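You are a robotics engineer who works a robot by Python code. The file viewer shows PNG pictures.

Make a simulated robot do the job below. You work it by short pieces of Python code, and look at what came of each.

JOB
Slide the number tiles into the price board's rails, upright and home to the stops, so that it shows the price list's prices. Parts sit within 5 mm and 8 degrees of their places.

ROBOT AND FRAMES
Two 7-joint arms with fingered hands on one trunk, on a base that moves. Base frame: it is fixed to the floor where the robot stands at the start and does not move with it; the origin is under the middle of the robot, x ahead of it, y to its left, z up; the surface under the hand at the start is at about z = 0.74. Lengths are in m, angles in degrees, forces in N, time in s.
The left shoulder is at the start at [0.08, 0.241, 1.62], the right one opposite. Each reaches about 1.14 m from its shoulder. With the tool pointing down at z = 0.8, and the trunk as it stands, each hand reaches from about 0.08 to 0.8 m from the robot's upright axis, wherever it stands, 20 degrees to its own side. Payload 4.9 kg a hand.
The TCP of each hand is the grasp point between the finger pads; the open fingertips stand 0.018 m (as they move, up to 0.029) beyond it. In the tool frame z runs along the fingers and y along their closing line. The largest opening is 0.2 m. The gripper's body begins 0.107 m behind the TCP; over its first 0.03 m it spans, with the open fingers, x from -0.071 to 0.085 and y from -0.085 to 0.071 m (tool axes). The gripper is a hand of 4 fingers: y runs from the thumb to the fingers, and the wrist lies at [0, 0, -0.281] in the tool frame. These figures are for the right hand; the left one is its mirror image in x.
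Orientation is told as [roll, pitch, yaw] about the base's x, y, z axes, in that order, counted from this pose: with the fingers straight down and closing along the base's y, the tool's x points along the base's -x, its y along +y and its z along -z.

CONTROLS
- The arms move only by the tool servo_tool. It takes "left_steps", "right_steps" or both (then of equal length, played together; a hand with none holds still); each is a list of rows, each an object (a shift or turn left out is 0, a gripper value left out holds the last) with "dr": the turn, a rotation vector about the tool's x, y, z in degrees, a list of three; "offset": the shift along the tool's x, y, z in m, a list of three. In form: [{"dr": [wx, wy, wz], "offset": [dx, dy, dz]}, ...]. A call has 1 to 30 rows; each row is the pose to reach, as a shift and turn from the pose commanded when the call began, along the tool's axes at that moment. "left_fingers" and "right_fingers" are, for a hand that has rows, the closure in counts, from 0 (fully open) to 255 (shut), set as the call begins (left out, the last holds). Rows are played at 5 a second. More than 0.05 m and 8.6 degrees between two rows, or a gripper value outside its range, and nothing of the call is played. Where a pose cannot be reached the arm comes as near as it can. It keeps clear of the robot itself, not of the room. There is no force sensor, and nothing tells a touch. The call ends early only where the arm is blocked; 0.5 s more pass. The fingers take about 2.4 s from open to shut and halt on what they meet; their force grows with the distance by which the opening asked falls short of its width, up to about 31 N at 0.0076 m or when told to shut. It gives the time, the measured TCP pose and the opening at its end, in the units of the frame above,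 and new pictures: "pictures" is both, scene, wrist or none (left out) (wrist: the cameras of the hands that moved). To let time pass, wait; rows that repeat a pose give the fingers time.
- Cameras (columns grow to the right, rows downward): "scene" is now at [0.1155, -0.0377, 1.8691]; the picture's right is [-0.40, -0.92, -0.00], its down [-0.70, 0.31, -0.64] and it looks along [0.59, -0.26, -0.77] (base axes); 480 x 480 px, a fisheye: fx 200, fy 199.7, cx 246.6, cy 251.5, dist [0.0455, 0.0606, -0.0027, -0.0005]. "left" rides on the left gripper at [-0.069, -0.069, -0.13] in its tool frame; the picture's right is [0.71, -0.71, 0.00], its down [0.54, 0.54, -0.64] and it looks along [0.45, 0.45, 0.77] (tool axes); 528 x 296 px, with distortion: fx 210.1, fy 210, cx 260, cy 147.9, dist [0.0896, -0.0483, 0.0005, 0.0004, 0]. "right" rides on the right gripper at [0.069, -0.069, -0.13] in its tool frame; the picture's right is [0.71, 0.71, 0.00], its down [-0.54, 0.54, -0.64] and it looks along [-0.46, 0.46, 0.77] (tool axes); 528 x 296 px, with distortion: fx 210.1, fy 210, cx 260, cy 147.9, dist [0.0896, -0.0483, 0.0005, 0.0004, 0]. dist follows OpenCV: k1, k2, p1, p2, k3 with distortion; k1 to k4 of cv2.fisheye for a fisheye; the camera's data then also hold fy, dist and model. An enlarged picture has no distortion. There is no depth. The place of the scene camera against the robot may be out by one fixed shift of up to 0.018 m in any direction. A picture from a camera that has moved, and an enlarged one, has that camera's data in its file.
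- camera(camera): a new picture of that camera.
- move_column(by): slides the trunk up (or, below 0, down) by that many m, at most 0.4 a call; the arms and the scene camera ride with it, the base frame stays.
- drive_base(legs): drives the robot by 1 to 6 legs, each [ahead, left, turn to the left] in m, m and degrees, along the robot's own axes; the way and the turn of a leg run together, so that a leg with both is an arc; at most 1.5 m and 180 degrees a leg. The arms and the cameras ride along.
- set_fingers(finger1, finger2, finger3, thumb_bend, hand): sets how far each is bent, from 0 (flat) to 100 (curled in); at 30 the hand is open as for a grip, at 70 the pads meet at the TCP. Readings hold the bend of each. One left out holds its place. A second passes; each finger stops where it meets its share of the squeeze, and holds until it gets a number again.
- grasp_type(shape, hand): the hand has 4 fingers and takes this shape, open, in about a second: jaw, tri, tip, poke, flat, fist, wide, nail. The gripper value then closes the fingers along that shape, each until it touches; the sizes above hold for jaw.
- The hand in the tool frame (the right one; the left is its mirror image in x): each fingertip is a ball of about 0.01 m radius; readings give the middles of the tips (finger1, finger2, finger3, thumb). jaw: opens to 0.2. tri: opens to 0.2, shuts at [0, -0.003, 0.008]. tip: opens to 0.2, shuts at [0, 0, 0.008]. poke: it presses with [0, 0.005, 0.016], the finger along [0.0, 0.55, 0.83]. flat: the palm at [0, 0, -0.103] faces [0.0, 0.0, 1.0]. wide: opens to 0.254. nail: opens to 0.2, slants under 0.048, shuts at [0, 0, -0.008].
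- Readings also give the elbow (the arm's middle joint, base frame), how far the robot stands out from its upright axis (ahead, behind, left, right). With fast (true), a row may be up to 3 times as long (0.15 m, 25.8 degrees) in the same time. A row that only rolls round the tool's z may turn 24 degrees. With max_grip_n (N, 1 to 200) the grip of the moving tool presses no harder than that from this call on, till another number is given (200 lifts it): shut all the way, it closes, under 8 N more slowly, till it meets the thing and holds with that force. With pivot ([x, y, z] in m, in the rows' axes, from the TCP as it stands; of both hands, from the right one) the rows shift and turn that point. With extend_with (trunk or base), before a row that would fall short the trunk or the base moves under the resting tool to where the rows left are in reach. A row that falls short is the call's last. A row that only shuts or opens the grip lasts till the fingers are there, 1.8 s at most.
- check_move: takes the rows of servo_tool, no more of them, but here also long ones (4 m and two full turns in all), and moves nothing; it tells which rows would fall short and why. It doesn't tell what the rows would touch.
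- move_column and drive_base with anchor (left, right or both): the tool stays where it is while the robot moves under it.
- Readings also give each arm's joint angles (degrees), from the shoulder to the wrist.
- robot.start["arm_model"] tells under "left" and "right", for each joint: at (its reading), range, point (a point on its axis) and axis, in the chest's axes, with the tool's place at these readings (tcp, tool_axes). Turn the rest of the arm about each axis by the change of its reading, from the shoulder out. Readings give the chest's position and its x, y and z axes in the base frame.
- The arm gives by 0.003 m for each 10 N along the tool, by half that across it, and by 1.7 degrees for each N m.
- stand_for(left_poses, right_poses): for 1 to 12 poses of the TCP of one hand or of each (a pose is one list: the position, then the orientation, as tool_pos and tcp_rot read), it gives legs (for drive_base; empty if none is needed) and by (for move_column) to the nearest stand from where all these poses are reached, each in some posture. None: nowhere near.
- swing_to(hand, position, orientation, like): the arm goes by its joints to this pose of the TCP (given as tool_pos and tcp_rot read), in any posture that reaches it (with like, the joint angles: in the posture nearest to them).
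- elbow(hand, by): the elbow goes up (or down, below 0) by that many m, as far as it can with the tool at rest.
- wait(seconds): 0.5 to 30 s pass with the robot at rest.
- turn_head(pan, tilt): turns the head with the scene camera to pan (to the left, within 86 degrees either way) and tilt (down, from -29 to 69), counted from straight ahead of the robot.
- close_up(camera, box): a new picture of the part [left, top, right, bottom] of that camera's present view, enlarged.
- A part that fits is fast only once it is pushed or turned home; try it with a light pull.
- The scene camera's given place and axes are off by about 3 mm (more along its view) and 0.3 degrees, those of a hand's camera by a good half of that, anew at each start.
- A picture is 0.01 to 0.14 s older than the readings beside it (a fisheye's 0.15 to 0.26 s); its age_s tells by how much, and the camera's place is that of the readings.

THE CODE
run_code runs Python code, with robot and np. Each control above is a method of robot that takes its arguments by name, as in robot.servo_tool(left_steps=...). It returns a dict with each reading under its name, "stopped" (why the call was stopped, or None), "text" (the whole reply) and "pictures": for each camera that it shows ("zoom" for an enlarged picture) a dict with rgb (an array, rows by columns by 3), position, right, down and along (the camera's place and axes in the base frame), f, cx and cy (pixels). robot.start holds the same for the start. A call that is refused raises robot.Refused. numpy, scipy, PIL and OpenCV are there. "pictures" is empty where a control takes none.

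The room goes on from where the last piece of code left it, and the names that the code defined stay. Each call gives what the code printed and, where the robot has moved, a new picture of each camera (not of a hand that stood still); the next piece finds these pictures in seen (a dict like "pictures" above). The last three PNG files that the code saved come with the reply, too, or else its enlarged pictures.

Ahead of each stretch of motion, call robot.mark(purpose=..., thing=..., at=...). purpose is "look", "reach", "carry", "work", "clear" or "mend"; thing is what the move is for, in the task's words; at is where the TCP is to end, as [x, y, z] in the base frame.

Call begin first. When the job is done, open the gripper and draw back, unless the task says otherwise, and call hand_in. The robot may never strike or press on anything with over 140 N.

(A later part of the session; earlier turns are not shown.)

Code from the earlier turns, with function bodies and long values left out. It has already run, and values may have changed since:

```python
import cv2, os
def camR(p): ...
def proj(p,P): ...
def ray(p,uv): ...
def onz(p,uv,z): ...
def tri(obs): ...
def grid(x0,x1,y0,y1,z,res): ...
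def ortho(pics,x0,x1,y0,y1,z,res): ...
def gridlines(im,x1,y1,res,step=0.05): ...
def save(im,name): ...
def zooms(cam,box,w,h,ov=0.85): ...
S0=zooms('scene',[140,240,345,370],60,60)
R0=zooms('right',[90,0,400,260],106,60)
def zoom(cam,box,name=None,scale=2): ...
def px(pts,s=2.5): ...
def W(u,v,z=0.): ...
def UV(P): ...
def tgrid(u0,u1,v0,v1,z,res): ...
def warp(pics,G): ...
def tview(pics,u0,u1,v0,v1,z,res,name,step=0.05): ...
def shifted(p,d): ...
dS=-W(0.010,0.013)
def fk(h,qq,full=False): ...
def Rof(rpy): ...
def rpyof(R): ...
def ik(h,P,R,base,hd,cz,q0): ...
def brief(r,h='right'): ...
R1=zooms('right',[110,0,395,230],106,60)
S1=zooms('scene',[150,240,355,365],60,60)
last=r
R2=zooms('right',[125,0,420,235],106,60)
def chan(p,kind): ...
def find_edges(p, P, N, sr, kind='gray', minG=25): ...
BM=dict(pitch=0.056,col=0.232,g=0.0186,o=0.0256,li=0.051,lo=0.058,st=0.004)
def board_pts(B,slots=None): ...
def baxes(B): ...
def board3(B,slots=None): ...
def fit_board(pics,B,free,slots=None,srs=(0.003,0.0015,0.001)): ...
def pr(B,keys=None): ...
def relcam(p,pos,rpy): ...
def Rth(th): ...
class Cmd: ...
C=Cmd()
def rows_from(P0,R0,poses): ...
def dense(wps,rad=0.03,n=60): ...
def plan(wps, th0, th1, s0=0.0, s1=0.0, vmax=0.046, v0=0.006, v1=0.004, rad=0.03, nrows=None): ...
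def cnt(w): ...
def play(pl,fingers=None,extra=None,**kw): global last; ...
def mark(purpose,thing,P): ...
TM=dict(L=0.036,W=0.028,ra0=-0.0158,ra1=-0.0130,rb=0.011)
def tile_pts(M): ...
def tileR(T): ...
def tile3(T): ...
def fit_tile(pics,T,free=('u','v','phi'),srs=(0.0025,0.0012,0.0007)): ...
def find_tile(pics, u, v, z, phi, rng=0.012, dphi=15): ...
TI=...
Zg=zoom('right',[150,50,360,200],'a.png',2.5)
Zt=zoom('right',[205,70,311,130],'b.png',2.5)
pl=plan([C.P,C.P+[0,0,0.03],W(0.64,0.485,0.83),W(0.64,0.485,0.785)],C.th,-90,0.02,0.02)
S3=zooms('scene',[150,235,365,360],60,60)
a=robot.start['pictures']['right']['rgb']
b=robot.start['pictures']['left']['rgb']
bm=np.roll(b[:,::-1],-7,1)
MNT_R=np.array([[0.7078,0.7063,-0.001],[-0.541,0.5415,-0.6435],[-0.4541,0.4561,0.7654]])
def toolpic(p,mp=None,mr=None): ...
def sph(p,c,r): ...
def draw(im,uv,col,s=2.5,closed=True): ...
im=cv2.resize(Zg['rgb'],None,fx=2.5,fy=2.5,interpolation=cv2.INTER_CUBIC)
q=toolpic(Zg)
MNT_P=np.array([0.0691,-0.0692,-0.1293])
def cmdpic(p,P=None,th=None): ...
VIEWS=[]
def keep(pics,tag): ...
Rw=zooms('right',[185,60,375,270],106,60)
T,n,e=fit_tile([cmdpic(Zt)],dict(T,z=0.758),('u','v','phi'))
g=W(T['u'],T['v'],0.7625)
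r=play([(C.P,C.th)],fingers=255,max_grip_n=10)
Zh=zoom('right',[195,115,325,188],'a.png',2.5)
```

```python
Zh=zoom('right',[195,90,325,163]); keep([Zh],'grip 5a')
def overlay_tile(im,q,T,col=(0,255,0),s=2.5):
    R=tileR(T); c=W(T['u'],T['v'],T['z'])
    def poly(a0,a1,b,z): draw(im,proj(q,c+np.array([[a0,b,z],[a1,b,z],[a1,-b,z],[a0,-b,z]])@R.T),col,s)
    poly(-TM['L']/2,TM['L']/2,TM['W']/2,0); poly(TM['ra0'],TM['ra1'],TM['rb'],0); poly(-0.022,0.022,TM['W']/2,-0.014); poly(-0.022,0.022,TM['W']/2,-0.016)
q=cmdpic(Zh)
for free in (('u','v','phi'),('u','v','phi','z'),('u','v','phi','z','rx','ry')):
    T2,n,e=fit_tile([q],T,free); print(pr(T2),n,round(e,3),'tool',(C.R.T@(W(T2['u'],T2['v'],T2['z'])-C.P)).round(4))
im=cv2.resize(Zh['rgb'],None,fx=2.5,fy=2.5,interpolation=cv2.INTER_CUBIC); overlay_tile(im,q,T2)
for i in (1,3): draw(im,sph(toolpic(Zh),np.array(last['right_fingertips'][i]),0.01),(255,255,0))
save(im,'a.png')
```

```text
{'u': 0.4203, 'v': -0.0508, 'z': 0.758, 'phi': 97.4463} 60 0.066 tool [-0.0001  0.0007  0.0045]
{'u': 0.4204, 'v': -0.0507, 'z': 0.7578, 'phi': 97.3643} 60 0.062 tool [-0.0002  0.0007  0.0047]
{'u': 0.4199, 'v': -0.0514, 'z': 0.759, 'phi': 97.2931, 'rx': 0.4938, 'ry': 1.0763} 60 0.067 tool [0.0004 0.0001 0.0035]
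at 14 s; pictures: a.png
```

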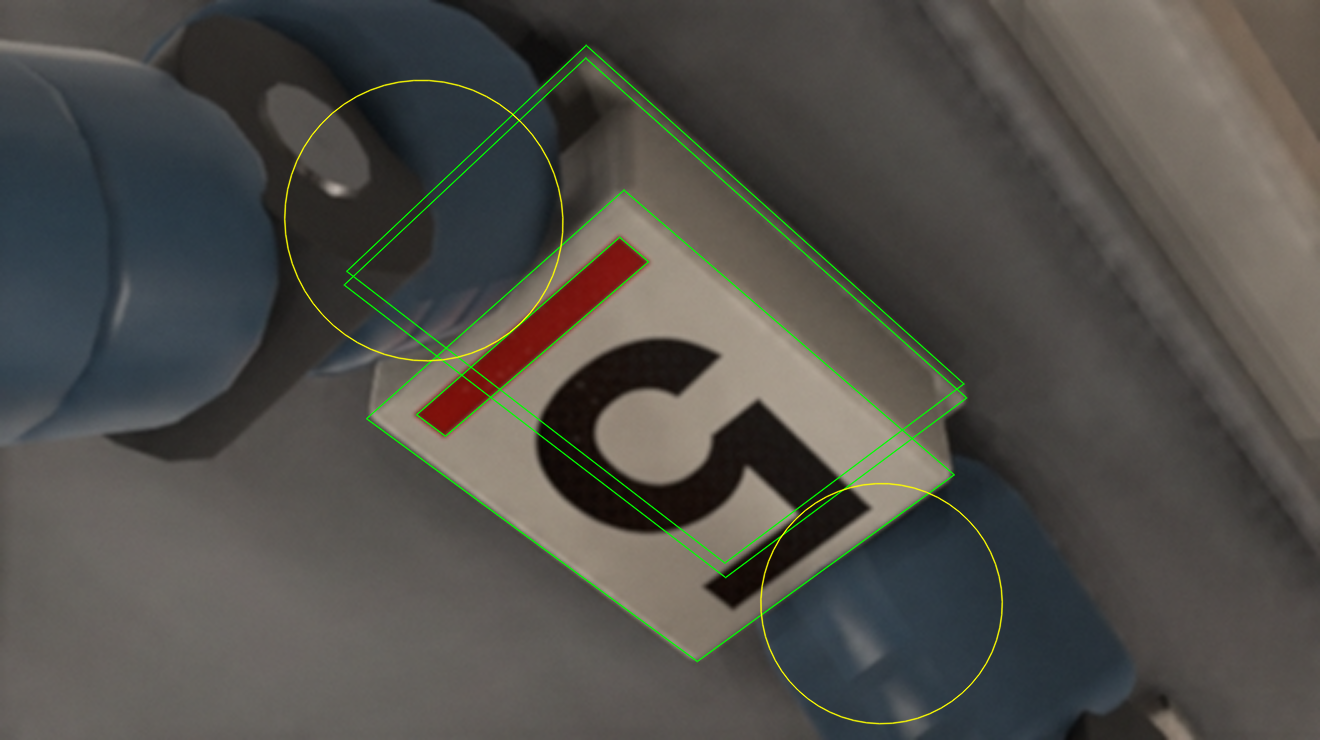

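```python
BD=dict(BM,u=0.4178,v=0.3355,z=0.760,yaw=-40.08,pitch=0.0562,col=0.2332,g=0.0188,o=0.0256,li=0.0512,lo=0.059,st=0.0038)
HL=0.0057
def slot(c,row,d,B=None,h=0.0):
    B=B or BD; A,Bv=baxes(B); return W(B['u'],B['v'],B['z']-HL+h)+A*row*B['pitch']+Bv*(c*B['col']-d)
def hand_spheres(w,grip):
    S=[]
    for s in (1,-1):
        S+=[(0,s*(w/2+0.01),0.008,0.010,'tip'),(0,s*(w/2+0.019),-0.002,0.0115,'dist'),(0,s*(w/2+0.027),-0.011,0.013,'dip'),(0,s*0.075,-0.042,0.014,'pip'),(0,s*0.06,-0.103,0.018,'base')]
        S+=[(s*0.146,0,-0.012,0.011,'side'),(s*0.137,0,-0.038,0.014,'side2'),(s*0.105,0,-0.07,0.015,'side3')]
        if grip: S+=[(s*0.135,0,-0.005,0.011,'side')]
    S+=[(0,0,-0.135,0.08,'body'),(0.078,-0.078,-0.137,0.028,'cam'),(0,0,-0.2,0.05,'w1'),(0,0,-0.281,0.056,'w2')]
    return np.array([s[:4] for s in S]),[s[4] for s in S]
def sd_box(p,c,h): d=np.abs(p-c)-h; return np.linalg.norm(np.maximum(d,0),axis=-1)+np.minimum(d.max(-1),0)
def sd_cyl(r,z,R,H): d=np.stack([r-R,np.abs(z)-H],-1); return np.linalg.norm(np.maximum(d,0),axis=-1)+np.minimum(d.max(-1),0)
TP={}   # loose tiles
PLACED=[]
def obstacles(Q,skip=()):
    o={}; u,v,z=Q[:,0],Q[:,1],Q[:,2]
    s=(u-0.718)*0.512+(z-0.741)*0.859; n=(u-0.718)*0.859-(z-0.741)*0.512
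    o['list']=sd_box(np.c_[s,n,v],np.array([0.153,0.002,0.505]),np.array([0.153,0.003,0.22]))
    o['listbase']=sd_box(Q,np.array([0.815,0.505,0.742]),np.array([0.1,0.22,0.003]))
    o['fanbase']=sd_cyl(np.hypot(u-0.84,v+0.25),z-0.741,0.107,0.028)
    o['fanknob']=sd_cyl(np.hypot(u-0.775,v+0.25),z-0.741,0.04,0.06)
    o['cage']=sd_cyl(np.hypot(v+0.25,z-1.008),u-0.86,0.13,0.10)
    o['wall']=1.01-u
    o['shelf']=sd_box(Q,np.array([0.93,0.7,1.23]),np.array([0.155,0.74,0.025]))
    for k,T in list(TP.items())+PLACED:
        if k in skip: continue
        c,sn=np.cos(np.radians(T['phi'])),np.sin(np.radians(T['phi'])); a=(u-T['u'])*c+(v-T['v'])*sn; b=-(u-T['u'])*sn+(v-T['v'])*c
        o[k]=sd_box(np.c_[a,b,z],np.array([0,0,T['z']-0.008]),np.array([0.018,0.014,0.008]))
    return o
def clear(pl,w,grip=False,skip=(),lim=0.008,show=True):
    S,nm=hand_spheres(w,grip); worst={}
    pp=[pl[0]]
    for (a,ta),(b,tb) in zip(pl[:-1],pl[1:]): pp+=[(a+(b-a)*f,ta+(tb-ta)*f) for f in (0.25,0.5,0.75,1)]
    for j,(P,th) in enumerate(pp):
        Q=UV(P+S[:,:3]@Rth(th).T)
        for k,d in obstacles(Q,skip).items():
            d=d-S[:,3]; i=d.argmin()
            if d[i]<worst.get(k,(9,))[0]: worst[k]=(round(float(d[i]),4),nm[i],j/4)
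    bad={k:v for k,v in worst.items() if v[0]<lim}
    if show and bad: print('near:',bad)
    return min(v[0] for v in worst.values()),bad
for k,(u,v,ph) in TI.items():
    ontray=(0.39<u<0.68 and -0.18<v<0.17); TP[k]=dict(u=u,v=v,phi=ph,z=0.758 if ontray else 0.7562)
del TP['5a']
def plan2(wps,th0,th1,s0,s1,**k): return plan(wps,th0,th1,s0,s1,**k)
def hop(P1,th1,zc,s0=0.02,s1=0.02,via=(),**k):
    a=C.P.copy(); a[2]=max(zc,a[2]); b=P1.copy(); b[2]=max(zc,b[2]); w=[C.P]
    for x in [a]+[W(*q) for q in via]+[b,P1]:
        if np.linalg.norm(x-w[-1])>1e-3: w.append(x)
    w[-1]=P1
    return plan(w,C.th,th1,s0,s1,**k)
def reach_ok(pl):
    t=robot.check_move(right_steps=rows_from(C.P,C.R,[(P,Rth(x)) for P,x in pl[:30]]))['text']
    if 'every row is in reach' not in t: print(t); return False
    return True
pp=slot(1,4,0.082,h=0.016+0.0046+0.013); thp=BD['yaw']+39.5-90
pl=hop(pp,thp,0.815,s0=0.03,s1=0.10,rad=0.04)
m,bad=clear([(C.P,C.th)]+pl,0.036,True); print(len(pl),m,UV(pp))
if m>0.003 and reach_ok(pl):
    mark('carry','number tile 5 for rice',slot(1,4,0.076,h=0.0206))
    r=play(pl); brief(r)
    Zh=zoom('right',[195,90,325,163],'a.png',2.5)
```

```text
19 0.0085 [0.64411904 0.48441666 0.7879    ]
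t 18.8 rows 19 cmd [0.6441 0.4844 0.7879] -90.6 err mm [-2.5 -0.1 -0.4] deg [ 0.2  0.2 -0. ] w 0.034 q7 50.7 
{'stopped': None, 'time': 18.8, 'right_tool_pos': [0.8032, -0.0344, 0.7875], 'right_tcp_rot': [-0.3, 0.0, -130.1], 'right_gripper_width': 0.034, 'right_bend': [25.0, 64.0, 26.0, 63.0], 'right_fingertips': [[0.1169, 0.0004, 0.0061], [-0.0001, 0.0248, 0.0071], [-0.1152, 0.0003, 0.005], [0.0008, -0.0248, 0.0066]], 'right_joint angles': [-5.0, 21.1, -26.6, 74.4, 9.5, -93.4, 50.7], 'right_elbow': [0.3946, -0.1056, 1.084], 'chest position': [0.2103, 0.1811, 1.4901]}
at 19 s; pictures: scene, right, a.png
```

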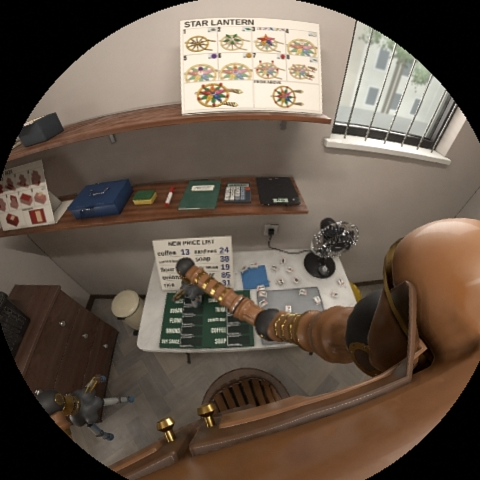

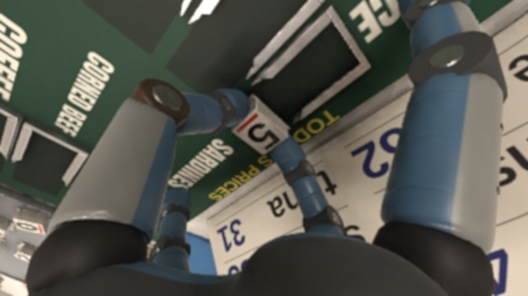

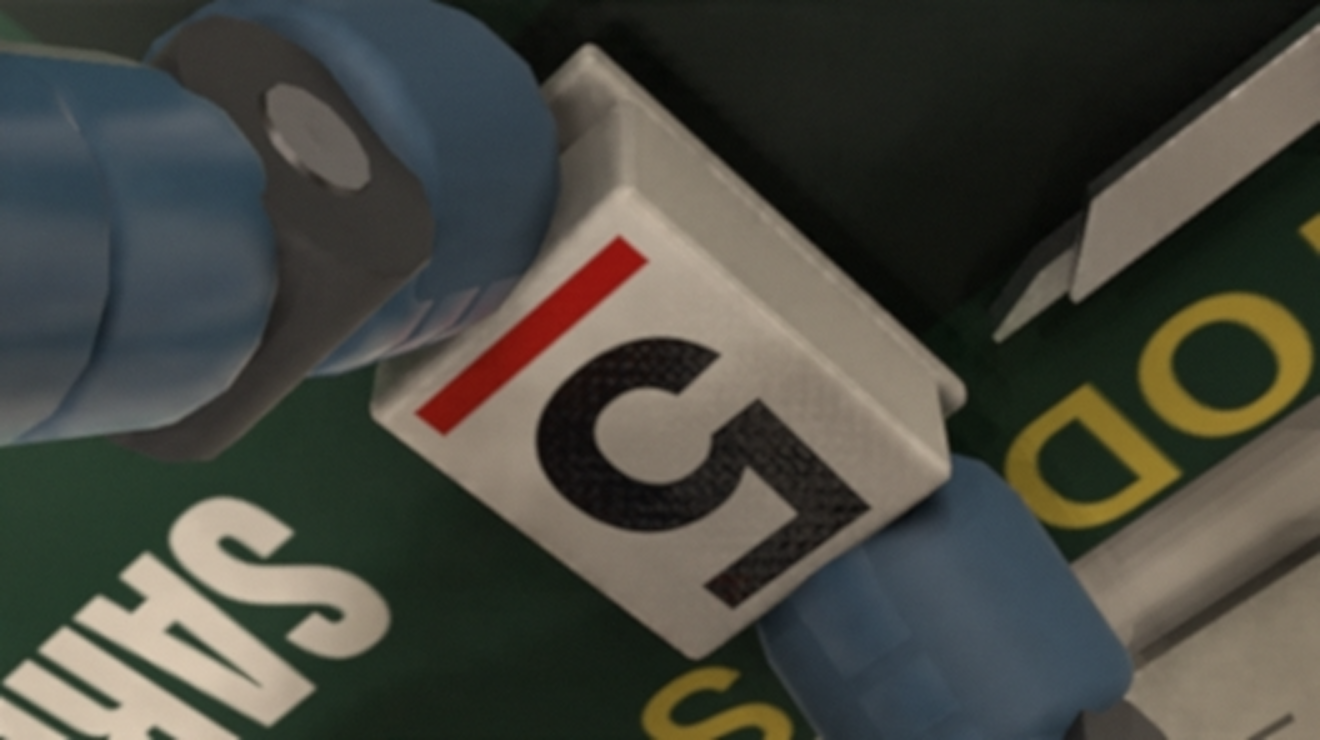

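```python
Rw=zooms('right',[150,0,400,150],106,60); keep(Rw+[Zh],'pre place 5a')
def inhand(p,T0):
    q=cmdpic(p); out=[]
    for free in (('u','v','phi'),('u','v','phi','z'),('u','v','phi','z','rx','ry')):
        T2,n,e=fit_tile([q],T0,free); t=C.R.T@(W(T2['u'],T2['v'],T2['z'])-C.P); print(pr(T2),n,round(e,3),'tool',t.round(4)); out.append(T2)
    return out
c=UV(C.P+C.R@[0,0.0007,0.0046]); o=inhand(Zh,dict(u=c[0],v=c[1],z=c[2],phi=C.th+90))
qs=[cmdpic(p) for p in Rw]
for free in (['u','v','yaw'],['u','v','yaw','z']):
    Bx,n,e=fit_board(qs,BD,free,slots=[(1,4),(1,3)],srs=(0.004,0.002,0.001)); print(pr(Bx,free),n,round(e,3),'slot',UV(slot(1,4,0.082,Bx)).round(4))
im=warp(qs,tgrid(0.57,0.70,0.44,0.60,Bx['z'],0.00015)); P,N=board3(Bx); Q=UV(P)
for q in Q: cv2.circle(im,(int(round((0.60-q[1])/0.00015)),int(round((0.70-q[0])/0.00015))),2,(255,0,0),-1)
save(gridlines(im,0.70,0.60,0.00015,0.01),'a.png')
```

```text
{'u': 0.6447, 'v': 0.4843, 'z': 0.7833, 'phi': -0.5846} 59 0.071 tool [-0.0001  0.0006  0.0046]
{'u': 0.6447, 'v': 0.4844, 'z': 0.7835, 'phi': -0.633} 60 0.084 tool [-0.      0.0005  0.0044]
{'u': 0.644, 'v': 0.4853, 'z': 0.7848, 'phi': -1.1376, 'rx': -0.7396, 'ry': 1.2105} 60 0.046 tool [ 0.0009 -0.0001  0.0031]
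{'u': 0.4183, 'v': 0.3368, 'yaw': -40.1526} 132 0.149 slot [0.6448 0.4854 0.7543]
{'u': 0.4175, 'v': 0.3366, 'z': 0.7625, 'yaw': -40.1464} 131 0.053 slot [0.644  0.4853 0.7568]
at 19 s; pictures: a.png
```

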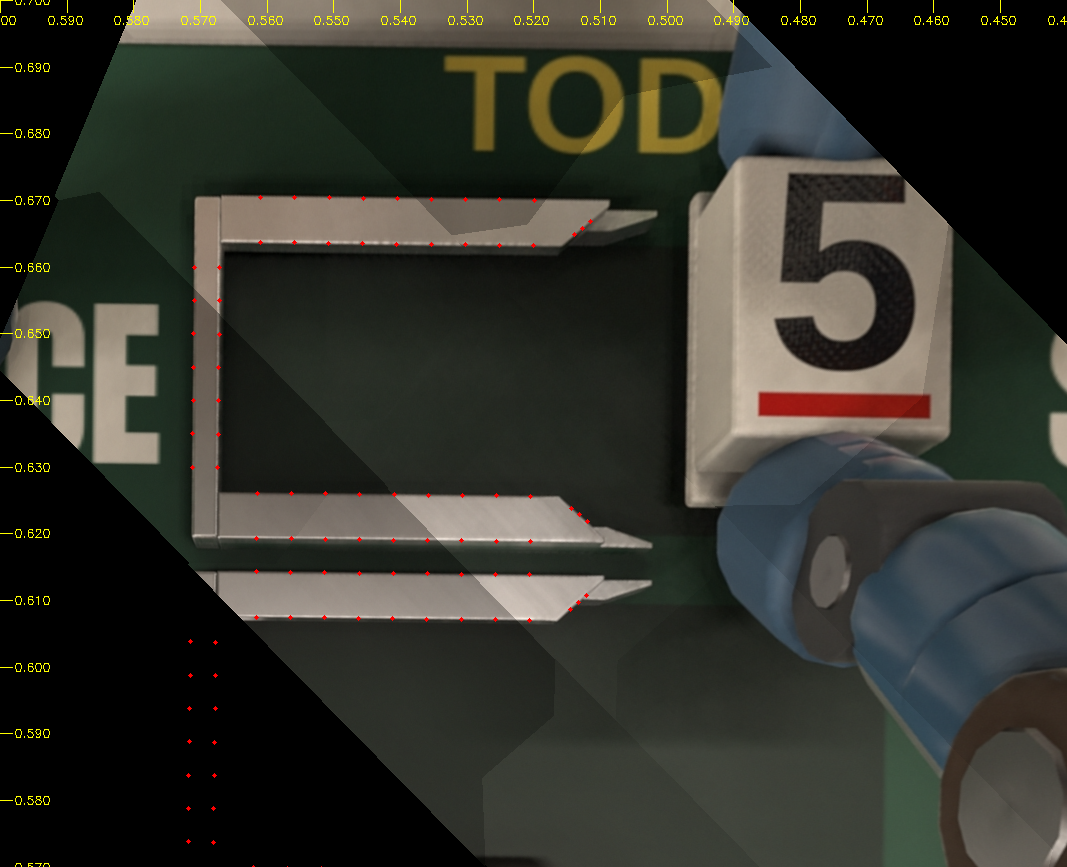

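```python
BL=dict(Bx,z=0.762); BL['u']+=0.0002
tin=np.array([0.0,0.0006,0.0046])
def tcp_for(top,th,tin): return top-Rth(th)@tin
th=BL['yaw']+39.5-90
a=tcp_for(slot(1,4,0.079,BL,0.016),th,tin); b=tcp_for(slot(1,4,0.074,BL,0.016),th,tin)
pl=[(a+[0,0,0.005]+(C.P-a)*[0.3,0.3,0],th),(a+[0,0,0.0008],th),((a+b)/2,th),(b,th)]
mark('carry','number tile 5 for rice',b)
r=play(pl,fingers=cnt(0.028)); brief(r)
Zh=zoom('right',[215,70,345,143],'a.png',2.5)
Rw=zooms('right',[230,0,400,130],106,60); keep(Rw+[Zh],'placed 5a')
Bx,n,e=fit_board([cmdpic(p) for p in Rw],BL,['u','v','yaw','z'],slots=[(1,4),(1,3)],srs=(0.003,0.0015,0.001)); print(pr(Bx,['u','v','yaw','z']),n,e)
Zh=zoom('right',[195,90,325,163]); c=UV(C.P+C.R@tin); o=inhand(Zh,dict(u=c[0],v=c[1],z=c[2],phi=C.th+90))
```

```text
t 19.9 rows 4 cmd [0.6437 0.4933 0.7769] -90.6 err mm [-2.4  1.4  0.3] deg [0.2 0.2 0. ] w 0.034 q7 51.4 
{'stopped': None, 'time': 19.9, 'right_tool_pos': [0.8095, -0.0263, 0.7772], 'right_tcp_rot': [-0.3, 0.0, -130.1], 'right_gripper_width': 0.034, 'right_bend': [25.0, 64.0, 26.0, 63.0], 'right_fingertips': [[0.1169, 0.0004, 0.0061], [-0.0001, 0.0248, 0.0071], [-0.1152, 0.0003, 0.005], [0.0008, -0.0248, 0.0066]], 'right_joint angles': [-6.2, 22.2, -26.6, 71.5, 10.0, -91.5, 51.4], 'right_elbow': [0.3995, -0.1032, 1.0905], 'chest position': [0.2106, 0.1812, 1.4901]}
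{'u': 0.4161, 'v': 0.3368, 'z': 0.762, 'yaw': -40.3304} 153 0.05894396307406415
{'u': 0.6443, 'v': 0.4931, 'z': 0.7723, 'phi': -0.6434} 60 0.068 tool [-0.0001  0.0006  0.0046]
{'u': 0.6442, 'v': 0.4932, 'z': 0.7725, 'phi': -0.6634} 60 0.083 tool [-0.      0.0005  0.0044]
{'u': 0.6436, 'v': 0.4941, 'z': 0.7738, 'phi': -1.1716, 'rx': -0.7571, 'ry': 1.2359} 60 0.048 tool [ 0.0008 -0.0001  0.0031]
at 20 s; pictures: scene, right, a.png
```

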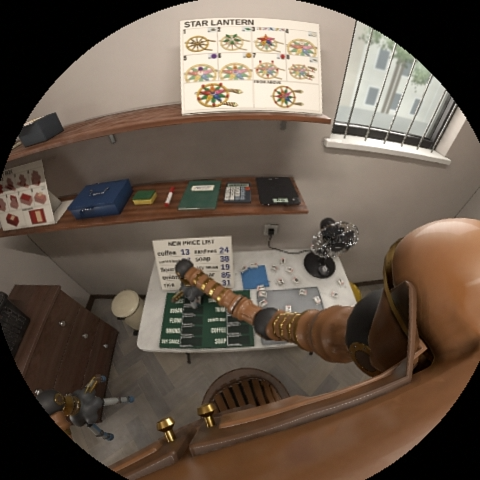

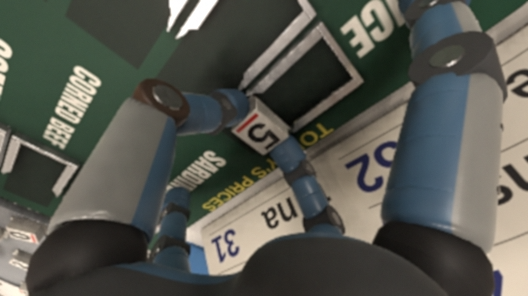

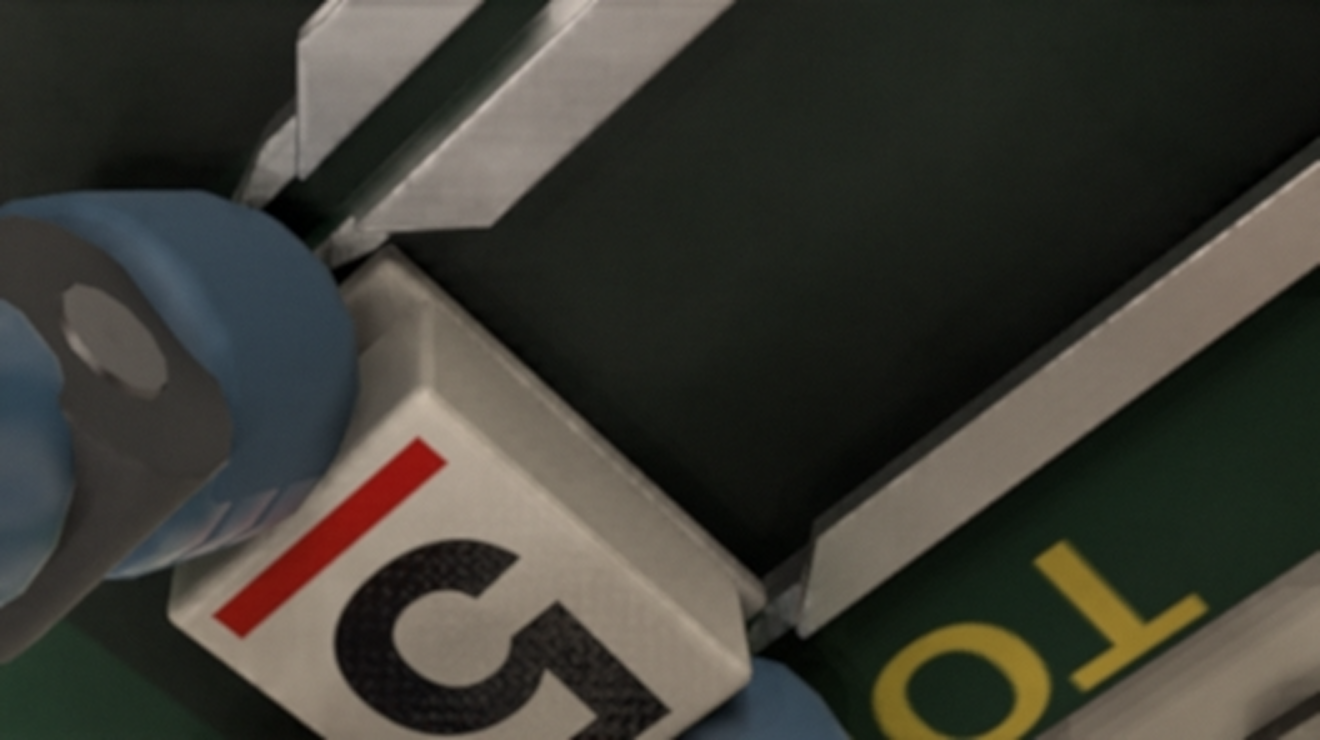

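```python
res={}
for k,(u,v,ph) in TI.items():
    if k=='5a': continue
    z=TP[k]['z']+0.001; out=[]
    for nm,pp in (('R1',R1),('R2',R2),('R0',R0),('S0',[shifted(p,dS) for p in S0]),('S1',[shifted(p,dS) for p in S1]),('S3',[shifted(p,dS) for p in S3])):
        c=W(u,v,z); pp=[p for p in pp if (lambda x:-60<x[0]<p['rgb'].shape[1]+60 and -60<x[1]<p['rgb'].shape[0]+60)(proj(p,c))]
        if not pp: continue
        T=find_tile(pp,u,v,z,ph); T,n,e=fit_tile(pp,T)
        if n>=45 and e<0.2: out.append((nm,T,n,e))
    res[k]=out; print(k,' | '.join('%s %.4f %.4f %.1f'%(nm,T['u'],T['v'],T['phi']) for nm,T,n,e in out))
```

```text
0a R1 0.5415 0.1392 -159.6 | R2 0.5415 0.1396 -159.6 | R0 0.5401 0.1389 -159.8 | S1 0.5463 0.1369 -159.7 | S3 0.5454 0.1340 -159.9
0b R1 0.5019 -0.0099 93.3 | R2 0.5019 -0.0096 93.4 | R0 0.5007 -0.0099 93.1 | S0 0.5039 -0.0122 93.8 | S1 0.5069 -0.0138 93.4 | S3 0.5057 -0.0167 93.8
1a 
1b 
1c S0 0.8386 0.0480 57.1 | S3 0.8411 0.0434 57.1
2a R1 0.5592 0.0155 170.4 | R2 0.5594 0.0158 170.4 | R0 0.5580 0.0153 170.6 | S1 0.5649 0.0122 170.4
2b R1 0.6502 -0.0877 78.3 | R2 0.6506 -0.0875 78.4 | R0 0.6492 -0.0878 78.2 | S0 0.6544 -0.0898 78.4
2c R1 0.7313 0.0260 -158.3 | R0 0.7304 0.0257 -158.6 | S1 0.7394 0.0252 -158.8
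3a R1 0.6054 0.1448 118.3 | R2 0.6054 0.1451 118.7 | R0 0.6041 0.1444 118.3 | S0 0.6084 0.1444 118.8 | S1 0.6111 0.1428 118.7 | S3 0.6103 0.1398 118.5
3b S0 0.5981 -0.1605 16.2
3c S0 0.4631 -0.3757 -79.9
4a R1 0.4986 0.0794 -0.4 | R2 0.4986 0.0798 -0.6 | R0 0.4971 0.0793 -0.7 | S0 0.5002 0.0779 -0.6 | S1 0.5031 0.0764 0.2 | S3 0.5021 0.0735 -0.1
4b 
5b R0 0.8072 -0.0427 54.9 | S0 0.8147 -0.0429 55.0 | S3 0.8171 -0.0474 54.7
5c S0 0.5198 -0.3628 -89.3 | S3 0.5221 -0.3668 -89.7
6a R1 0.4277 0.0238 -1.4 | R2 0.4278 0.0243 -0.5 | R0 0.4264 0.0239 -0.7 | S0 0.4290 0.0215 0.1 | S1 0.4320 0.0201 -0.0 | S3 0.4305 0.0173 0.1
7a R1 0.6606 0.1411 -100.4 | R0 0.6594 0.1408 -100.7 | S0 0.6644 0.1413 -100.3 | S3 0.6663 0.1365 -100.7
7b S1 0.7028 -0.3470 21.2 | S3 0.7010 -0.3504 21.1
8a S0 0.8839 -0.0120 171.4
8b R1 0.7323 -0.0663 -143.8 | R0 0.7315 -0.0671 -143.2 | S0 0.7424 -0.0584 -122.2 | S3 0.7400 -0.0720 -143.3
9a S0 0.4460 -0.1666 -173.5
9b
at 20 s; pictures: none, as the robot has not moved
```

```python
off={'R1':(0,0),'R2':(0,0),'R0':(0.001,0),'S0':(-0.003,0.002),'S1':(-0.005,0.003),'S3':(-0.005,0.006)}
for k,out in res.items():
    if out:
        nm,T,n,e=out[0]; TP[k].update(u=T['u']+off[nm][0]+0.0015,v=T['v']+off[nm][1],phi=T['phi'])
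PLACED=[('p5a',dict(u=0.6443,v=0.4931,z=0.7723,phi=-0.6))]
_obs0=obstacles
def obstacles(Q,skip=()):
    o=_obs0(Q,skip); u,v,z=Q[:,0],Q[:,1],Q[:,2]
    d=np.maximum(np.abs(u-0.534)-0.148,np.abs(v+0.006)-0.178)
    o['rim']=np.hypot(np.maximum(np.abs(d)-0.002,0),np.maximum(z-0.748,0))
    o['board']=sd_box(Q,np.array([0.538,0.44,0.748]),np.array([0.156,0.236,0.007]))
    return o
def wrap(a): return (a+180)%360-180
for k,T in TP.items():
    s=''
    for mode,dth,w in (('BN',-90,0.048),('BF',90,0.048),('AN',0,0.04),('AF',180,0.04)):
        th=wrap(T['phi']+dth); P=W(T['u'],T['v'],T['z']+0.004)
        m,bad=clear([(P,th),(P+[0,0,0.03],th)],w,True,skip=(k,),lim=0.004,show=False)
        s+='\n    %s th %4d '%(mode,th)+' '.join('%s:%s %.0f'%(a,b[1],b[0]*1e3) for a,b in bad.items())
    print(k,round(T['u'],3),round(T['v'],3),round(T['phi']),s)
```

```text
0a 0.543 0.139 -160 
    BN th  110 2a:side 4 3a:dist -5 board:side 1
    BF th  -69 2a:side 4 3a:dist -5 board:side 1
    AN th -159 rim:tip -3
    AF th   20 rim:tip -3
0b 0.503 -0.01 93 
    BN th    3 
    BF th -176 
    AN th   93 2a:dist 2
    AF th  -86 2a:dist 2
1a 0.703 0.145 -88 
    BN th -178 0a:side -2
    BF th    2 0a:side -2
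    AN th  -88 2c:side 3 7a:tip -14 rim:tip -2 board:side 0
    AF th   92 2c:side 3 7a:tip -14 rim:tip -2 board:side 0
1b 0.865 0.17 88 
    BN th   -2 wall:side -12
    BF th  178 wall:side -12
    AN th   88 
    AF th  -92 
1c 0.837 0.05 57 
    BN th  -32 1a:side 1
    BF th  147 1a:side 1
    AN th   57 8b:side 1
    AF th -122 8b:side 1
2a 0.561 0.015 170 
    BN th   80 0b:dist 4 3a:side -1
    BF th  -99 0b:dist 4 3a:side -1
    AN th  170 6a:side -2
    AF th   -9 6a:side -2
2b 0.652 -0.088 78 
    BN th  -11 
    BF th  168 
    AN th   78 rim:tip -4
    AF th -101 rim:tip -4
2c 0.733 0.026 -158 
    BN th  111 1a:side -0 7a:side -2
    BF th  -68 1a:side -0 7a:side -2
    AN th -158 
    AF th   21 
3a 0.607 0.145 118 
    BN th   28 4a:side -2 rim:tip -4
    BF th -151 4a:side -2 rim:tip -4
    AN th  118 0a:dist 0 7a:dist 1 rim:tip 2 board:side 1
    AF th  -61 0a:dist 0 7a:dist 1 rim:tip 2 board:side 1
3b 0.597 -0.158 16 
    BN th  -73 9b:side -0
    BF th  106 9b:side -0
    AN th   16 rim:tip -4
    AF th -163 rim:tip -4
3c 0.462 -0.374 -80 
    BN th -169 
    BF th   10 
    AN th  -79 5c:dist -4
    AF th  100 5c:dist -4
4a 0.5 0.079 0 
    BN th  -90 board:side 1
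    BF th   89 board:side 1
    AN th    0 
    AF th  179 
4b 0.515 -0.265 -48 
    BN th -138 3b:side -1
    BF th   42 3b:side -1
    AN th  -48 9a:side -4
    AF th  132 9a:side -4
5b 0.81 -0.043 55 
    BN th  -35 2c:side 4
    BF th  144 2c:side 4
    AN th   54 cage:cam -30
    AF th -125 
5c 0.518 -0.361 -89 
    BN th -179 
    BF th    0 
    AN th  -89 3c:dist -3
    AF th   90 3c:dist -3
6a 0.429 0.024 -1 
    BN th  -91 rim:tip -1
    BF th   88 rim:tip -1
    AN th   -1 2a:side -2
    AF th  178 2a:side -2
7a 0.662 0.141 -100 
    BN th  169 rim:tip -4
    BF th  -10 rim:tip -4
    AN th -100 1a:tip -12 3a:dist -5 rim:tip -0 board:side 1
    AF th   79 1a:tip -12 3a:dist -5 rim:tip -0 board:side 1
7b 0.699 -0.344 21 
    BN th  -68 fanbase:dip 0 cage:body -19
    BF th  111 fanbase:dip 0 cage:body -19
    AN th   21 fanbase:side -15 cage:body -19
    AF th -158 fanbase:side -15 cage:body -19
8a 0.882 -0.01 171 
    BN th   81 fanbase:side -9
    BF th  -98 fanbase:side -9
    AN th  171 wall:side -28 2c:side 0
    AF th   -8 wall:side -28 2c:side 0
8b 0.734 -0.066 -144 
    BN th  126 fanbase:side -15 cage:body -4
    BF th  -53 fanbase:side -15 cage:body -4
    AN th -143 cage:body -4 3b:side 3
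    AF th   36 cage:body -4 3b:side 3
9a 0.445 -0.165 -173 
    BN th   96 
    BF th  -83 
    AN th -173 3b:side -2 rim:tip 0
    AF th    6 3b:side -2 rim:tip 0
9b 0.62 -0.275 150 
    BN th   60 
    BF th -120 
    AN th  150 
    AF th  -30
at 20 s; pictures: none, as the robot has not moved
```

```python
WO=0.048
def go_pre(k,th,w=WO,release=True,s0=0.03,s1=0.03,zc=0.81,via=(),thing=None,minclear=0.0,hpre=0.040):
    T=TP[k]; P=W(T['u'],T['v'],T['z']+hpre)
    pl=hop(P,th,zc,s0=s0,s1=s1,via=via,rad=0.04)
    if release: pl=[(C.P.copy(),C.th)]+pl
    m,bad=clear(pl[2:],w,False); print('rows',len(pl),'clear',m)
    if m<minclear or not reach_ok(pl): raise RuntimeError('not clear')
    mark('reach',thing or 'number tile '+k[0],W(T['u'],T['v'],T['z']+0.004))
    r=play(pl,fingers=cnt(w)); print(r['right_bend'],r['right_fingertips'])
    return r
def look_tile(k,name='a.png',free=('u','v','phi','z')):
    T=TP[k]; p0=cmdpic(robot.camera(camera='right')['pictures']['right']); uv=proj(p0,W(T['u'],T['v'],T['z']-0.004))
    Z=zoom('right',[uv[0]-62,max(0,uv[1]-35),uv[0]+62,max(0,uv[1]-35)+70]); q=cmdpic(Z); keep([Z],'pre '+k)
    T0=find_tile([q],T['u'],T['v'],T['z'],T['phi'],rng=0.01,dphi=8); T0.update({a:T[a] for a in ('rx','ry') if a in T})
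    T1,n,e=fit_tile([q],T0); T2,n2,e2=fit_tile([q],T1,free)
    print(k,'fixed z',pr(T1),n,round(e,3),'| free',pr(T2),n2,round(e2,3))
    im=cv2.resize(Z['rgb'],None,fx=2,fy=2,interpolation=cv2.INTER_CUBIC); overlay_tile(im,q,T2,s=2); save(im,name)
    return T2
go_pre('2b',TP['2b']['phi']-90,s0=0.25)
T=look_tile('2b')
```

```text
rows 21 clear 0.0189
t 25.4 rows 21 cmd [ 0.6517 -0.0877  0.798 ] -11.7 err mm [-0.1  0.9 -1.1] deg [-0.1  0.1 -0. ] w 0.048 q7 -97.9 
[0.0, 61.0, 0.0, 60.0] [[0.1458, 0.0, -0.0137], [0.0003, 0.0339, 0.0084], [-0.1458, -0.0001, -0.013], [-0.0005, -0.0328, 0.0078]]
2b fixed z {'u': 0.6506, 'v': -0.0866, 'z': 0.758, 'phi': 78.2655} 59 0.063 | free {'u': 0.6504, 'v': -0.0868, 'z': 0.7586, 'phi': 78.2577} 59 0.056
at 25 s; pictures: scene, right, a.png
```

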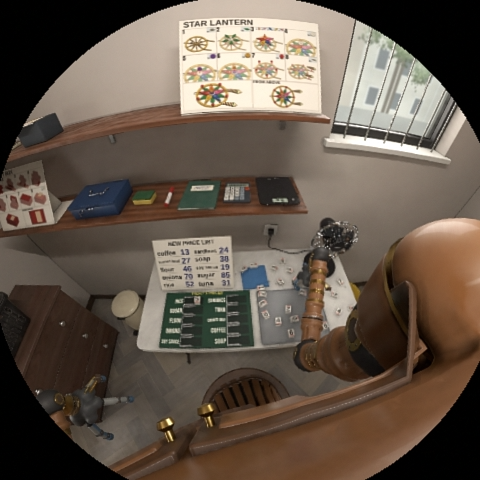

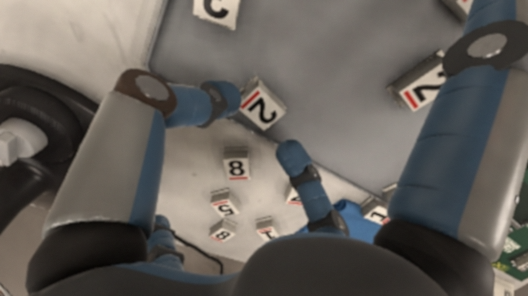

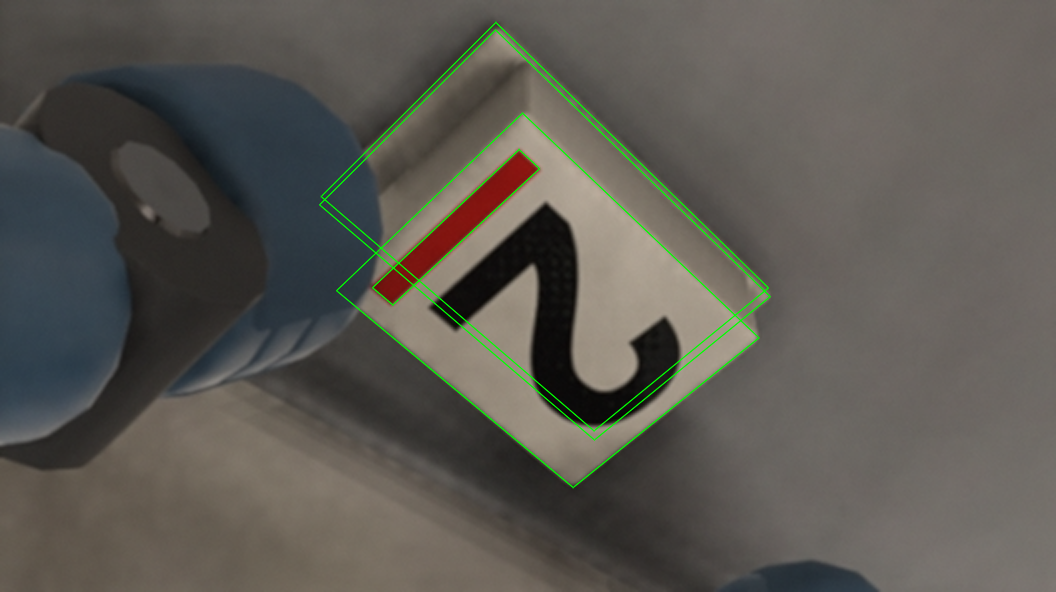

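```python
def grab(k,T,dth=-90,wg=0.028,depth=0.0038,thing=None,force=10):
    th=C.th+wrap(T['phi']+dth-C.th); g=W(T['u'],T['v'],T['z'])-Rth(th)@[0,0.0005,depth]
    mid=g+[0,0,0.02]
    pl=plan([C.P,mid,g],C.th,th,s1=0.02,rad=0.01)
    m,bad=clear(pl,last['right_gripper_width'],False,skip=(k,),lim=0.003)
    mark('reach',thing or 'number tile '+k[0],g)
    play(pl)
    r=play([(C.P.copy(),C.th)],fingers=cnt(wg),max_grip_n=force); print(r['right_bend'],r['right_fingertips'])
    TP.pop(k)
def held(dth,name='b.png',t0=(0,0.0005,0.0042)):
    Z=zoom('right',[195,90,325,163]); q=cmdpic(Z); c=UV(C.P+C.R@t0)
    T0=find_tile([q],c[0],c[1],c[2],C.th-dth,rng=0.004,dphi=6)
    T1,n,e=fit_tile([q],T0); T2,n2,e2=fit_tile([q],T1,('u','v','phi','z')); T3,n3,e3=fit_tile([q],T2,('u','v','phi','z','rx','ry'))
    t=C.R.T@(W(T2['u'],T2['v'],T2['z'])-C.P); da=wrap(T2['phi']+dth-C.th)
    print('in hand',t.round(4),'turn',round(da,2),n2,round(e2,3),'tilt',round(T3['rx'],1),round(T3['ry'],1))
    im=cv2.resize(Z['rgb'],None,fx=1.5,fy=1.5,interpolation=cv2.INTER_CUBIC); overlay_tile(im,q,T2,s=1.5)
    if name: save(im,name)
    return t,da
grab('2b',T)
tin,da=held(-90)
```

```text
t 26.6 rows 4 cmd [ 0.6503 -0.0873  0.7624] -11.7 err mm [-1.2  1.1  1.7] deg [-0.1  0.1 -0.1] w 0.048 q7 -97.8 
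t 27.9 rows 1 cmd [ 0.6503 -0.0873  0.7624] -11.7 err mm [-1.5  0.7  1.3] deg [-0.1  0.1 -0.1] w 0.0348 q7 -97.9 
[13.0, 64.0, 12.0, 63.0] [[0.134, -0.0001, -0.0038], [-0.0002, 0.0248, 0.0069], [-0.1359, 0.0005, -0.005], [0.0002, -0.0249, 0.0075]]
in hand [-0.0018  0.0006  0.0052] turn 0.2 57 0.071 tilt 0.9 1.7
at 28 s; pictures: scene, right, b.png
```

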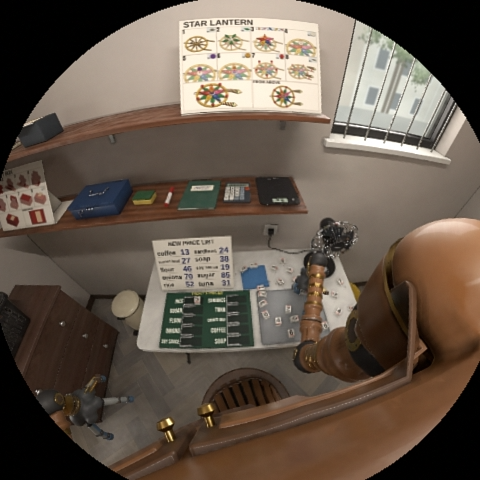

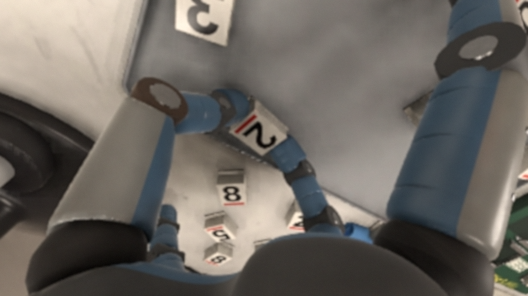

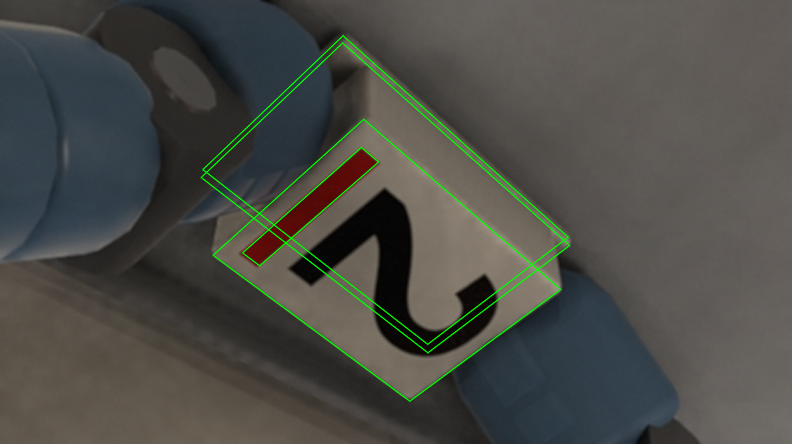

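```python
NAMES={(1,4):'rice',(1,3):'sugar',(1,2):'flour',(1,1):'onions',(1,0):'soy sauce',(0,4):'sardines',(0,3):'tuna',(0,2):'corned beef',(0,1):'coffee',(0,0):'soap'}
BD.update(u=0.4172,v=0.3366,z=0.762,yaw=-40.15)
def carry(c,row,d,thp,tin,da,digit,zc=0.815,s0=0.03,s1=0.03,via=(),hp=0.012,minclear=0.002,w=0.036):
    th=thp+BD['yaw']+39.5-da; P=tcp_for(slot(c,row,d,h=0.016+hp),th,tin)
    pl=hop(P,th,zc,s0=s0,s1=s1,via=via,rad=0.04)
    m,bad=clear(pl[1:],w,True); print('rows',len(pl),'clear',m)
    if m<minclear or not reach_ok(pl): raise RuntimeError('not clear')
    mark('carry','number tile %s for %s'%(digit,NAMES[c,row]),tcp_for(slot(c,row,0.074,h=0.016),th,tin))
    r=play(pl); print(r['right_bend'])
def look_slot(c,row,name='a.png',B=None,free=('u','v','z')):
    B=B or BD
    p0=cmdpic(robot.camera(camera='right')['pictures']['right']); slots=[(c,x) for x in (row-1,row,row+1) if 0<=x<5]
    uv=proj(p0,np.array([slot(c,row,d,B,0.006)+baxes(B)[0]*a for d in (-0.005,0.095) for a in (-0.04,0.04)]))
    lo=np.clip(uv.min(0),0,[420,230]); hi=np.clip(uv.max(0),[110,65],[528,296])
    Z=zooms('right',[lo[0],lo[1],hi[0],hi[1]],124,70); qs=[cmdpic(p) for p in Z]; keep(Z,'slot %d %d'%(c,row))
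    Bx,n,e=fit_board(qs,B,list(free),slots=slots,srs=(0.004,0.002,0.001))
    print('slot',UV(slot(c,row,0,Bx)).round(4),'vs model mm',((UV(slot(c,row,0,Bx))-UV(slot(c,row,0,BD)))*1e3).round(1),n,round(e,3))
    s=UV(slot(c,row,0,Bx)); u1=s[0]+0.05; v1=s[1]+0.02; rs=0.0002
    im=warp(qs,tgrid(s[0]-0.05,u1,s[1]-0.14,v1,Bx['z'],rs)); Q=UV(board3(Bx)[0])
    for q in Q: cv2.circle(im,(int(round((v1-q[1])/rs)),int(round((u1-q[0])/rs))),1,(255,0,0),-1)
    if name: save(im,name)
    return Bx,qs
def rel_slot(T,c,row,B):
    A,Bv=baxes(B); d=W(T['u'],T['v'],T['z'])-slot(c,row,0,B)
    return dict(side=round(float(d@A*1e3),1),dist=round(float(-d@Bv*1e3),1),top=round(float(d[2]*1e3),1),ang=round(float(wrap(T['phi']-39.5-B['yaw'])),1))
def seen_tile(qs,c,row,d,B,rng=0.008,free=('u','v','phi')):
    s=UV(slot(c,row,d,B,0.016)); T=find_tile(qs,s[0],s[1],s[2],B['yaw']+39.5,rng=rng,dphi=6); T,n,e=fit_tile(qs,T,free)
    print('tile',rel_slot(T,c,row,B),n,round(e,3)); return T
carry(1,4,0.108,-90,tin,da,'2',s1=0.22)
Bx,qs=look_slot(1,4)
T1=seen_tile(qs,1,4,0.074,Bx)
tin,da=held(-90)
```

```text
rows 20 clear 0.0122
t 32.4 rows 20 cmd [0.6428 0.4611 0.7895] -90.9 err mm [-1.4  0.9  0.5] deg [ 0.1  0.2 -0.1] w 0.0347 q7 49.6 
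[25.0, 64.0, 26.0, 63.0]
slot [0.6441 0.5669 0.7565] vs model mm [-0.5 -0.4  0.2] 145 0.048
tile {'side': -0.0, 'dist': 72.8, 'top': 16.0, 'ang': 0.2} 135 0.073
in hand [-0.0018  0.0005  0.0049] turn 0.15 59 0.102 tilt -0.4 2.3
at 32 s; pictures: scene, right, a.png, b.png
```

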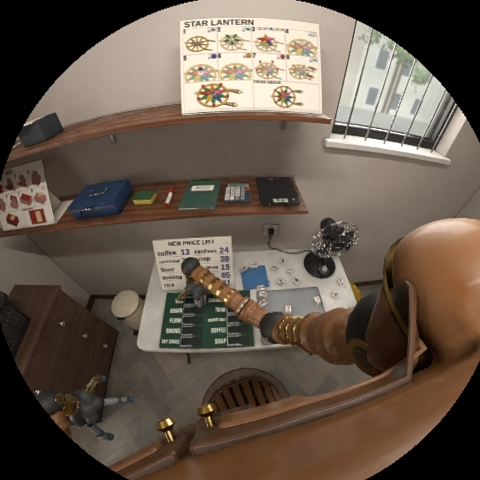

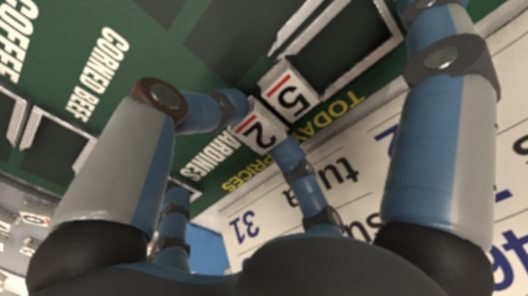

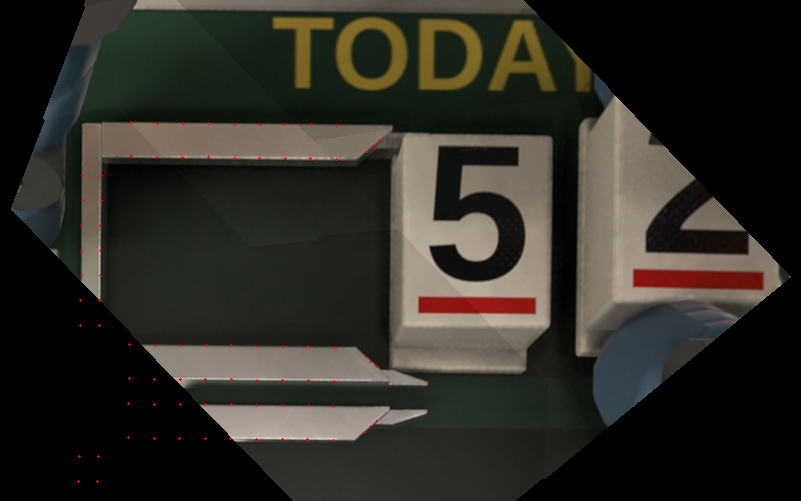

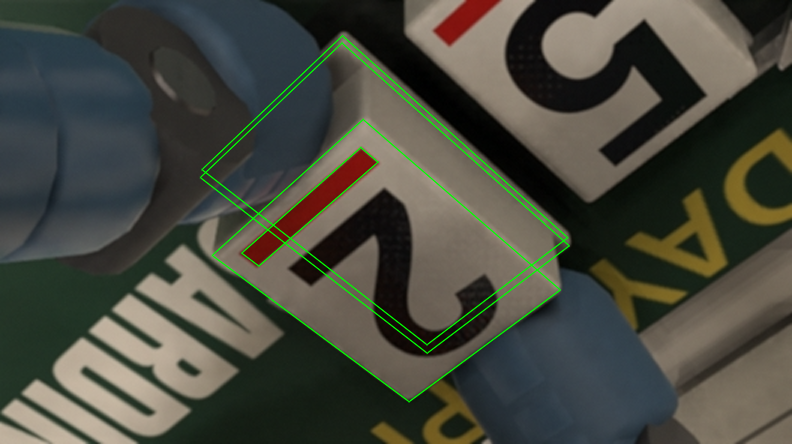

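```python
def setdown(c,row,B,d0,d1,thp,tin,da,dz=0.0):
    th=thp+B['yaw']+39.5-da; at=lambda d,h: tcp_for(slot(c,row,d,B,0.016+h+dz),th,tin)
    a=at(d0,0); pl=[(a+[0,0,0.0055]+(C.P-a)*[0.4,0.4,0],th),(at(d0,0.001),th)]
    n=max(2,int(np.ceil((d0-d1)/0.008))+1); f=np.linspace(0,1,n+1)[1:]; f=0.5*f+0.5*(3*f**2-2*f**3)
    pl+=[(at(d0+(d1-d0)*x,0),th) for x in f]
    return play(pl)
r=setdown(1,4,Bx,0.1045,0.0755,-90,tin,da); print(r['right_bend'])
Bx,qs=look_slot(1,4,B=Bx)
T1=seen_tile(qs,1,4,0.047,Bx)
tin2,da2=held(-90)
c=UV(C.P+C.R@tin2); print('held',rel_slot(dict(u=c[0],v=c[1],z=c[2],phi=C.th+90+da2),1,4,Bx))
```

```text
t 34.3 rows 7 cmd [0.6428 0.4932 0.7775] -90.8 err mm [-1.6  0.4 -0.4] deg [-0.   0.1 -0.2] w 0.0349 q7 52.4 
[25.0, 64.0, 26.0, 63.0]
slot [0.6439 0.5678 0.7561] vs model mm [-0.7  0.6 -0.2] 165 0.064
tile {'side': 0.1, 'dist': 47.0, 'top': 16.0, 'ang': -0.2} 172 0.126
in hand [-0.0017  0.0005  0.0046] turn 0.01 60 0.061 tilt -1.2 1.5
held {'side': 0.2, 'dist': 76.4, 'top': 16.7, 'ang': -0.1}
at 34 s; pictures: scene, right, a.png, b.png
```

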